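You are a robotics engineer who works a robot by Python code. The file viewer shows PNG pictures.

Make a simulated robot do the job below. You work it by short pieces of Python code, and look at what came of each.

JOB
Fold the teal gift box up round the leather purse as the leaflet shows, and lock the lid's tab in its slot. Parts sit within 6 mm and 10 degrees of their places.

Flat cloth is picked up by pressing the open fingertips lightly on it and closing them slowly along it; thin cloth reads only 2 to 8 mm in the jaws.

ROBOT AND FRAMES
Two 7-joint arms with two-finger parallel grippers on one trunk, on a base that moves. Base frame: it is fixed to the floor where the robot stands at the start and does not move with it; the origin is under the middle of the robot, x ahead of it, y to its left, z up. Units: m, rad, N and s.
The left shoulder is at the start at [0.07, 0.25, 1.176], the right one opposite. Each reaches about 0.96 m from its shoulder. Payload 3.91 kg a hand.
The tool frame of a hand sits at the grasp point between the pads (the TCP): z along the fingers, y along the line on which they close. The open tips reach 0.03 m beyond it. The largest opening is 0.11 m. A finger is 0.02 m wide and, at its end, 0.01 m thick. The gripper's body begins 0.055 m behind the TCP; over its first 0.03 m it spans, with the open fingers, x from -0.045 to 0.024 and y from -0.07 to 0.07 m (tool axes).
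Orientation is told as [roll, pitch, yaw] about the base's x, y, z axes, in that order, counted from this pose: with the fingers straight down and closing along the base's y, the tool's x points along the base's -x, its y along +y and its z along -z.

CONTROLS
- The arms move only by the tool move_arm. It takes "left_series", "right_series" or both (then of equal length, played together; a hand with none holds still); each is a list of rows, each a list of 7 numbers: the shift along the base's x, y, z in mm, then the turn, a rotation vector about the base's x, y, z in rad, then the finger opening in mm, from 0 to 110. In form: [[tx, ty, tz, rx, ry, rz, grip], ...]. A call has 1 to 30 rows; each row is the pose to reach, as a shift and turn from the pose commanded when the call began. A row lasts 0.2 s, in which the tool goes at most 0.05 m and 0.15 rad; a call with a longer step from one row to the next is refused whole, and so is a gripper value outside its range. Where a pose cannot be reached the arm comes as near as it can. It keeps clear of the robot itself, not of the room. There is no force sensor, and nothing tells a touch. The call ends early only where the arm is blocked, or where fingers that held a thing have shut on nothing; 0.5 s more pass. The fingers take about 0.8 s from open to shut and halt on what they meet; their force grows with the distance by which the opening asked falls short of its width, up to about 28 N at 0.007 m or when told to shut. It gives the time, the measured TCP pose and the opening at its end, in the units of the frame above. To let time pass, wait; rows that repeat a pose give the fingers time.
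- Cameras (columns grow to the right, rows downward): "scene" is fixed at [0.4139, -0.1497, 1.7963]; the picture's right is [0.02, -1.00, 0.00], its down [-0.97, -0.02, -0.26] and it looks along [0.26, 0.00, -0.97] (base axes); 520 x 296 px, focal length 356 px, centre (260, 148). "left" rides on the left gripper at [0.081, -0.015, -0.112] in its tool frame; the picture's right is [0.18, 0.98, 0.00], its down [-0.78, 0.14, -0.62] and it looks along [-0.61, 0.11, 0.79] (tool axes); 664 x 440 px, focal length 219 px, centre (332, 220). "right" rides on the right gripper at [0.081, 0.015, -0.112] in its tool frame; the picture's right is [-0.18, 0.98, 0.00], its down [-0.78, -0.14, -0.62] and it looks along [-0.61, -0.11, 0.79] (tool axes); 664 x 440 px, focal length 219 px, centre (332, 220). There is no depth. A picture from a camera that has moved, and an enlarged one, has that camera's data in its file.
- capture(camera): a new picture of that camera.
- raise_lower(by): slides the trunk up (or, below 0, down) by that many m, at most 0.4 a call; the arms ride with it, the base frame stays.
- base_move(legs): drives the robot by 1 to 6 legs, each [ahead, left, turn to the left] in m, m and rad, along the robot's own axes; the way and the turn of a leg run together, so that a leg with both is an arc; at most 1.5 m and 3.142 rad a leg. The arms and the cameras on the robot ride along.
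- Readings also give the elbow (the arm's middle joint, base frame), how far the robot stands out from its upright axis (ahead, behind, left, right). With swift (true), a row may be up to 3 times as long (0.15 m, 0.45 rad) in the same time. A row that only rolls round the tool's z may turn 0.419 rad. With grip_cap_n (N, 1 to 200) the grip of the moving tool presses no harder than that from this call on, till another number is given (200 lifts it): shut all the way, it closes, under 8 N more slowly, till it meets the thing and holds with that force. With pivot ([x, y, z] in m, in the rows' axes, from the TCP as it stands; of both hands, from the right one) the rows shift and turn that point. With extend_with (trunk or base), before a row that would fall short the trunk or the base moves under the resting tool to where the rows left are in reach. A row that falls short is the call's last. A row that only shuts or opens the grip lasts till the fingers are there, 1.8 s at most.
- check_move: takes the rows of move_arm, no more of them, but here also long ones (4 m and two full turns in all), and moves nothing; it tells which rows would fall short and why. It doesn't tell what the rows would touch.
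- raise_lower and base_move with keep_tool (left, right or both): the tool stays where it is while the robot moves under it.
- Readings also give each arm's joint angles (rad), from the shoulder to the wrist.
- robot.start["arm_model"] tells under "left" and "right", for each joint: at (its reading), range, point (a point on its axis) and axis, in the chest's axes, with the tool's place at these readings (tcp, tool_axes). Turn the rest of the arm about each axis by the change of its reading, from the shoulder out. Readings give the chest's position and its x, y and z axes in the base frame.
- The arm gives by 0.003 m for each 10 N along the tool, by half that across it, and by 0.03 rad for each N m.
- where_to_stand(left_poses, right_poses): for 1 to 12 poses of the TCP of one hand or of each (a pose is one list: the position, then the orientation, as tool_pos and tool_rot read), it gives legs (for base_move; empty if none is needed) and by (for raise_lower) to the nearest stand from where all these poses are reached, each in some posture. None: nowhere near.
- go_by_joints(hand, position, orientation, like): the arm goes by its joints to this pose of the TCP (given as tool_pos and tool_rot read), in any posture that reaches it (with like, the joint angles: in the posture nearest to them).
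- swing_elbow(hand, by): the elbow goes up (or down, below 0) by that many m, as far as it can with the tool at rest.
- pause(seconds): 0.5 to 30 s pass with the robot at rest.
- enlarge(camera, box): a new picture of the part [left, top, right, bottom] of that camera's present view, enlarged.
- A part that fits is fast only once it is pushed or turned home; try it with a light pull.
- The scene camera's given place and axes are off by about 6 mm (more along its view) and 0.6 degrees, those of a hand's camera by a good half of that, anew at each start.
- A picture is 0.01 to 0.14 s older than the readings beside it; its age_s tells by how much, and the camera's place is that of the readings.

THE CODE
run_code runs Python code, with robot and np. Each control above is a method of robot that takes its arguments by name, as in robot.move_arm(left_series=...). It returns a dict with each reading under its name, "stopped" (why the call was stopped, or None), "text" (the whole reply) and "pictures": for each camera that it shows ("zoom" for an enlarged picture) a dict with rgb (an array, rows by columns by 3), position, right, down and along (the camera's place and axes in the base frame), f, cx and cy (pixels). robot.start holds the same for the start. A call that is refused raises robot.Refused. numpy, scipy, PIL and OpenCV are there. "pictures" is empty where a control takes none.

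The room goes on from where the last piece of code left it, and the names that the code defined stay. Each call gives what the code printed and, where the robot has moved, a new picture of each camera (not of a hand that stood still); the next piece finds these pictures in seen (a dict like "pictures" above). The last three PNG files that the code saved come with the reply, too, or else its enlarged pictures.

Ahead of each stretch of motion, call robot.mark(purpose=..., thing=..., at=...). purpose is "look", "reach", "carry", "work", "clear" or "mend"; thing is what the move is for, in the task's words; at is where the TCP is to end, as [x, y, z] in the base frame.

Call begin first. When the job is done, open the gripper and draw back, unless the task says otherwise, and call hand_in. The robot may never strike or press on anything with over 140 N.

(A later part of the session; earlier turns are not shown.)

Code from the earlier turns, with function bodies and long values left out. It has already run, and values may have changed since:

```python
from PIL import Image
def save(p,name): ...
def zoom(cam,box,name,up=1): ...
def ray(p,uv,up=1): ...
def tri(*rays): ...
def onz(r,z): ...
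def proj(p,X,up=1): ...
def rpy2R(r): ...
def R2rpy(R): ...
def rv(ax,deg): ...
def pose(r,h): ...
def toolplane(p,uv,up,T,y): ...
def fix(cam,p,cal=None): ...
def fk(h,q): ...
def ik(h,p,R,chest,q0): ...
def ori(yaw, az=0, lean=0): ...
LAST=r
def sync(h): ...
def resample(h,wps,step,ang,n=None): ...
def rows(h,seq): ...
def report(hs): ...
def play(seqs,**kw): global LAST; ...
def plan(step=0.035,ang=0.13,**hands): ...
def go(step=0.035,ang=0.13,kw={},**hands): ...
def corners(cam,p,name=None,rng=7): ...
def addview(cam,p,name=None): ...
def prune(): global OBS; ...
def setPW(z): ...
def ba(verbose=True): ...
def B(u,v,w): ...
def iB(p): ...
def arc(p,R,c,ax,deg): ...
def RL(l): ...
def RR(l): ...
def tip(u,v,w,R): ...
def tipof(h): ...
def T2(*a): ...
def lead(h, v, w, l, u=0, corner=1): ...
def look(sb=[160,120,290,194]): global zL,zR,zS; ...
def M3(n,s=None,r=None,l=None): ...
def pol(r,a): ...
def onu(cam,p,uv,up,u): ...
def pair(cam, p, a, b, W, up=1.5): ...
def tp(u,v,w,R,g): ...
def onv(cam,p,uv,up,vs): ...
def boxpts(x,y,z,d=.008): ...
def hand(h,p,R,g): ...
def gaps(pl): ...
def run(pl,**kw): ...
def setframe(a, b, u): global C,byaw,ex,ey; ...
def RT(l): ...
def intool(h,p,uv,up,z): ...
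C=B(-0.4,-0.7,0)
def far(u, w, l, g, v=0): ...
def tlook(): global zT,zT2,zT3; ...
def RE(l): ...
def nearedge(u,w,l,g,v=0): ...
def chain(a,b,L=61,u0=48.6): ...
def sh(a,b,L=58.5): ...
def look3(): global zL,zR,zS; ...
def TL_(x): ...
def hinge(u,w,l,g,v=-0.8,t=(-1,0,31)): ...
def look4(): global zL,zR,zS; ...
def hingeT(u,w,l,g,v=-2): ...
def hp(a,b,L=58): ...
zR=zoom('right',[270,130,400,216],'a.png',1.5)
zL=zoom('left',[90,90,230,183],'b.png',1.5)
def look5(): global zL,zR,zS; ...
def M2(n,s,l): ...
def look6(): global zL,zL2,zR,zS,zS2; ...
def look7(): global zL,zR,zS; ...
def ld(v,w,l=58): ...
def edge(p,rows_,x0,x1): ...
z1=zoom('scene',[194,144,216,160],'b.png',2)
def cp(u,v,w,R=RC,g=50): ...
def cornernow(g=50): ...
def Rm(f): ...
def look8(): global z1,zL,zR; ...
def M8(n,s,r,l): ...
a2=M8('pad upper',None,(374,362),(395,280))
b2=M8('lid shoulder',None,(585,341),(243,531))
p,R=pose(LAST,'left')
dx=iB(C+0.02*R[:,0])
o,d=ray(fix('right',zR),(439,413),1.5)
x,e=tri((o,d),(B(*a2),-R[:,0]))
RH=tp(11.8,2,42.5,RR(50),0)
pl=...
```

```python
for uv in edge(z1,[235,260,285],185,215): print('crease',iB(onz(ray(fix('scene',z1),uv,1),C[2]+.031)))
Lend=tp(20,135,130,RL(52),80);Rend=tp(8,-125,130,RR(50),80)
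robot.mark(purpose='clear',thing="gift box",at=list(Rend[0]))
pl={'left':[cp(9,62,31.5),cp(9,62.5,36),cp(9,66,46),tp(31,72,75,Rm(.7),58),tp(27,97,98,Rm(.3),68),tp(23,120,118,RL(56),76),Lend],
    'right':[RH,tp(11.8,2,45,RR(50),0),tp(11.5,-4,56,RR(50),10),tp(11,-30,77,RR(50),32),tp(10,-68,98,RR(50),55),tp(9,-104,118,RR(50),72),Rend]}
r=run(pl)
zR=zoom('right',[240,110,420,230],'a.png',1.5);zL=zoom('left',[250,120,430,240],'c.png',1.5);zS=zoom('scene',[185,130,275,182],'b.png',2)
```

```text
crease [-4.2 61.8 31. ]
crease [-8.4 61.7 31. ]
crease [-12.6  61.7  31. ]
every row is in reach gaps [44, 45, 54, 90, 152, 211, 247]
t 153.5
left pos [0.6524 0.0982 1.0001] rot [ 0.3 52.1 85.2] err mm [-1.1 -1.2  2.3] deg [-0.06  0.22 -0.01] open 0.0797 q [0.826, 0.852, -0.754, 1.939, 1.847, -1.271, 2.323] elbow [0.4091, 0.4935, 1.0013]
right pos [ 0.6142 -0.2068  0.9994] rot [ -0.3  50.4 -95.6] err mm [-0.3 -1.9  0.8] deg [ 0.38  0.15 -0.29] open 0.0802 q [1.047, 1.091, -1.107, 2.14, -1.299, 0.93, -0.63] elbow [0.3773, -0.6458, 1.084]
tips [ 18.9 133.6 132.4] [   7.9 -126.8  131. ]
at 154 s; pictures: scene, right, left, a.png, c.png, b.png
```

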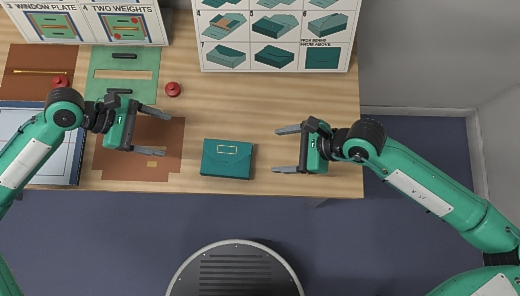

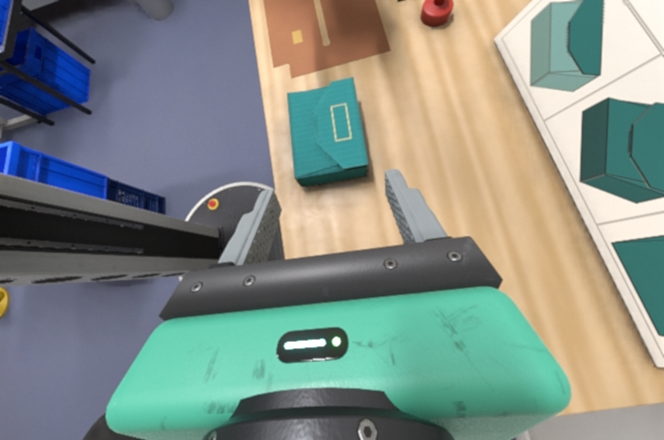

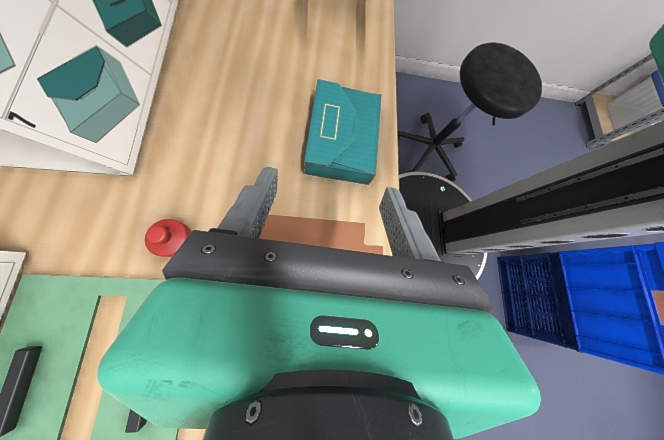

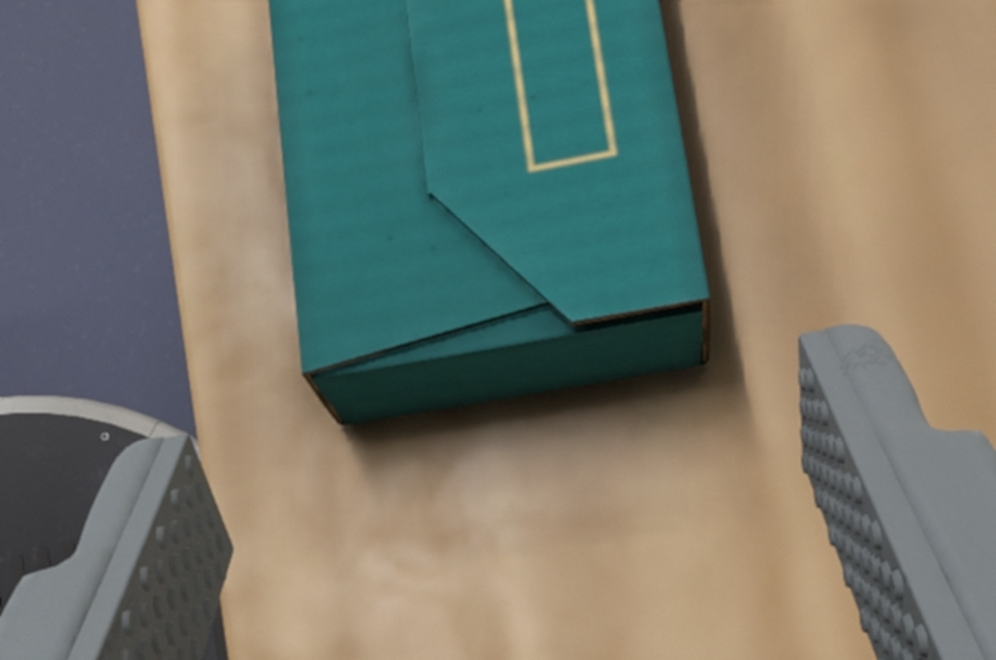

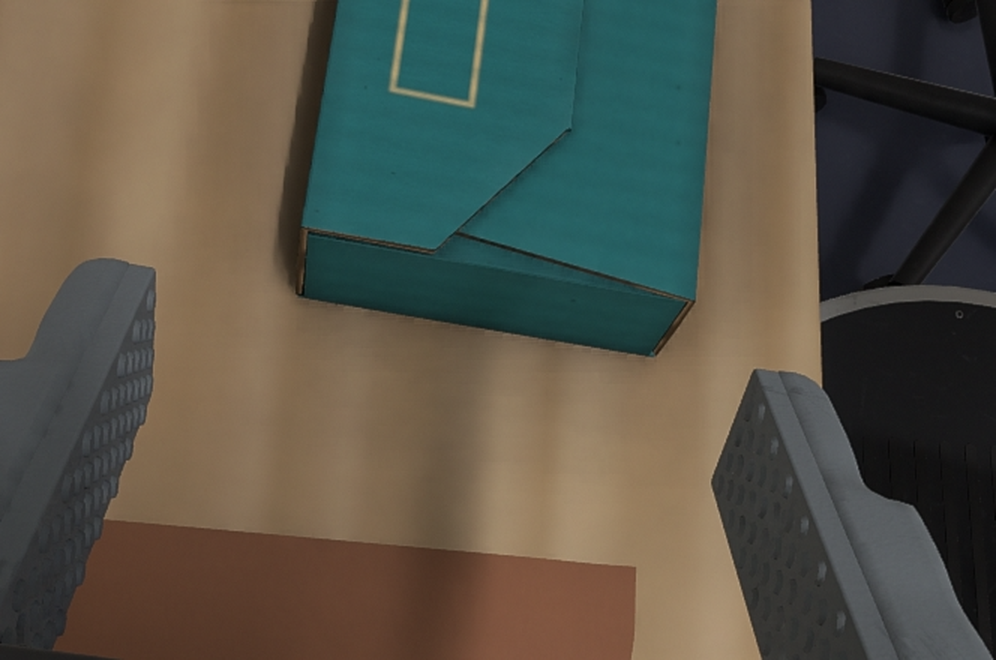

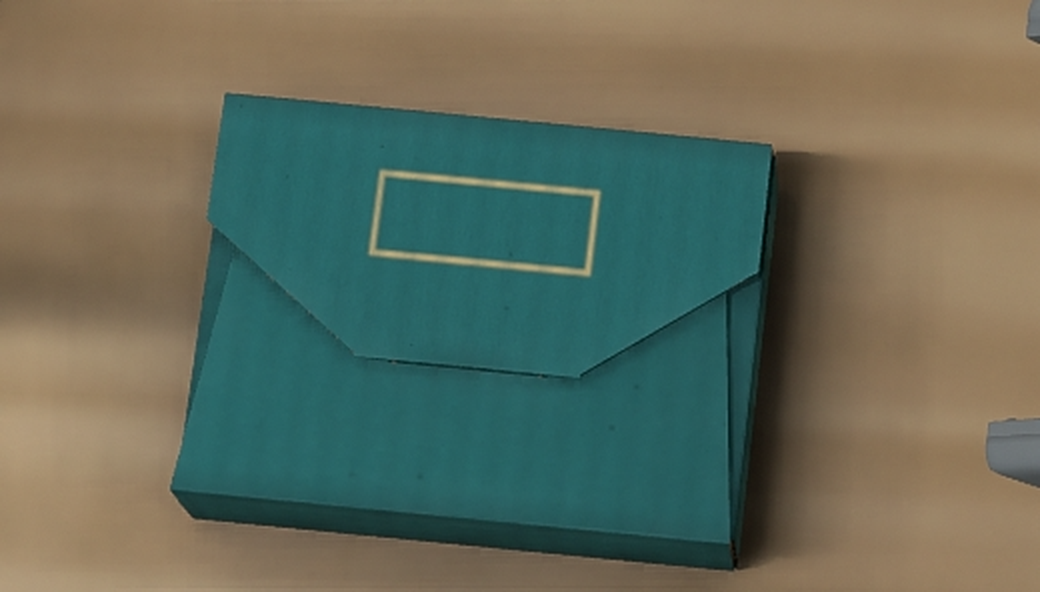

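```python
z1=zoom('scene',[194,144,216,160],'d.png',2)
for uv in edge(z1,[135,185,235,285],185,240)[:2]: print('L crease',iB(onz(ray(fix('scene',z1),uv,1),C[2]+.031)))
for n,uv,w in [('R crease',(757,300),31),('R crease',(745,430),31),('lid R',(771,145),36.5),('lid R',(758,272),36.5),('lid L',(225,93),36.5),('front top R',(730,540),34.7),('front foot R',(734,570),1.5)]:
    print(n,iB(onz(ray(fix('scene',zS),uv,2),C[2]+w/1000)))
now=robot.capture(camera='scene')['pictures']['scene']['rgb'];st=robot.start['pictures']['scene']['rgb']
Image.fromarray(np.vstack([st,now])).resize((1040,1184),Image.LANCZOS).save('a.png')
z=zoom('scene',[212,152,240,168],'b.png',2)
```

```text
L crease [12.7 61.9 31. ]
L crease [ 4.2 61.8 31. ]
R crease [ 11.9 -65.   31. ]
R crease [-18.6 -65.6  31. ]
lid R [ 47.5 -64.5  36.5]
lid R [ 17.2 -64.8  36.5]
lid L [46.9 62.6 36.5]
front top R [-44.8 -65.2  34.7]
front foot R [-46.1 -65.3   1.5]
at 154 s; pictures: d.png, a.png, b.png
```

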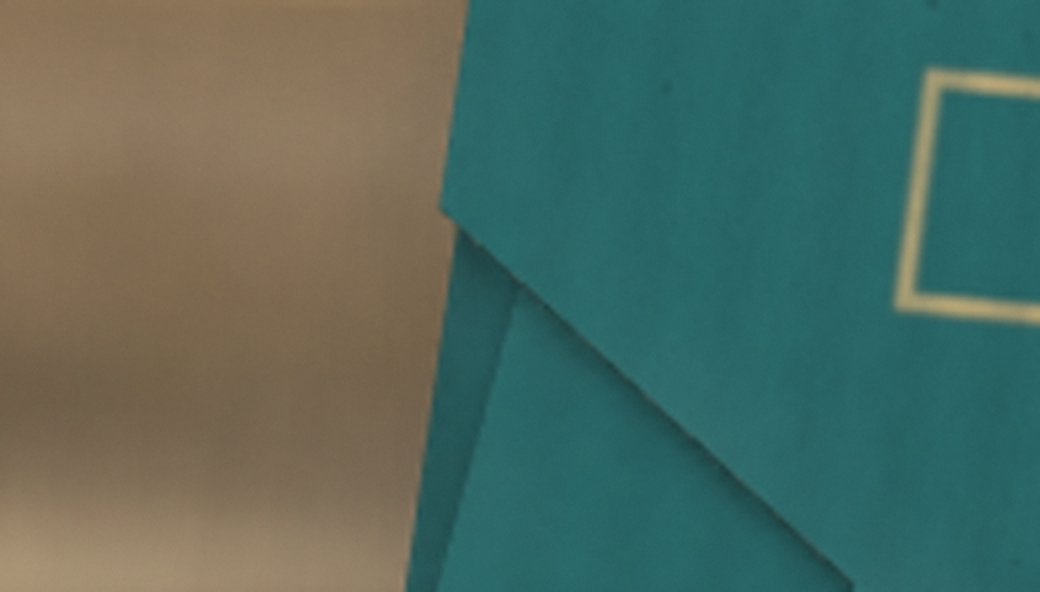

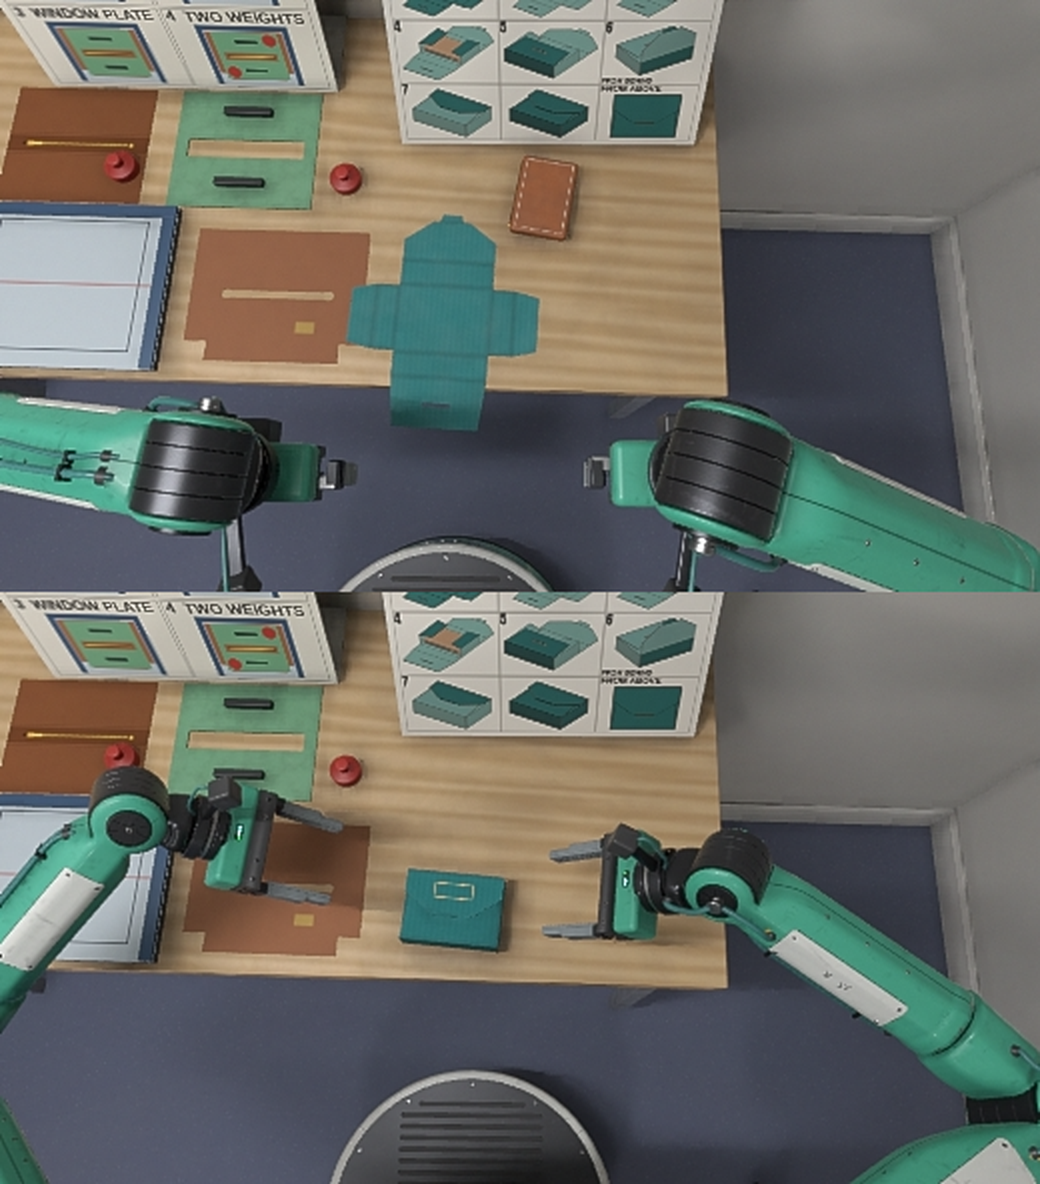

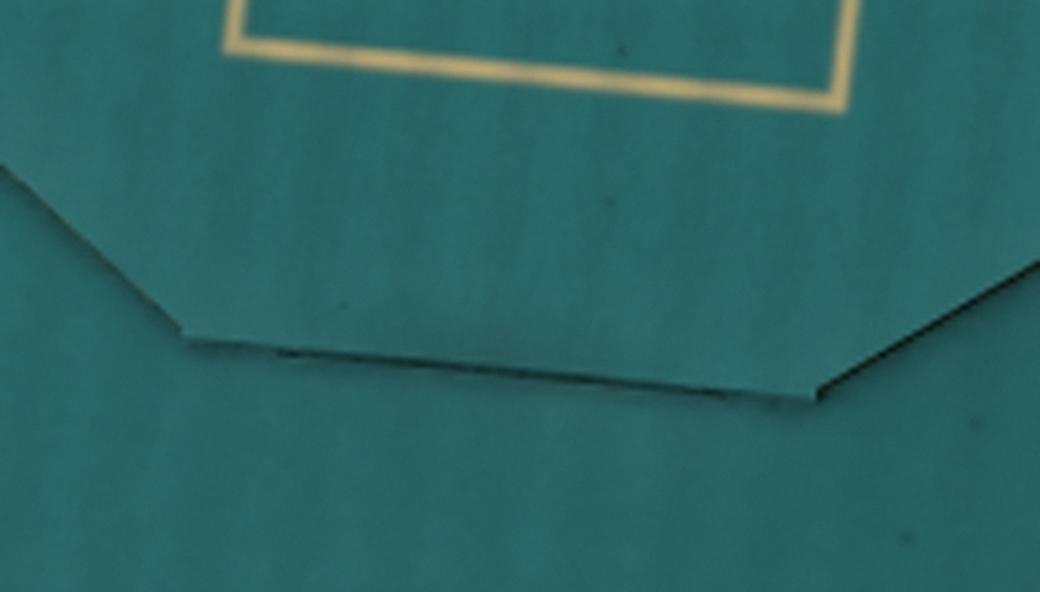

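Request:
hand_in()

```text
Handed in.
```

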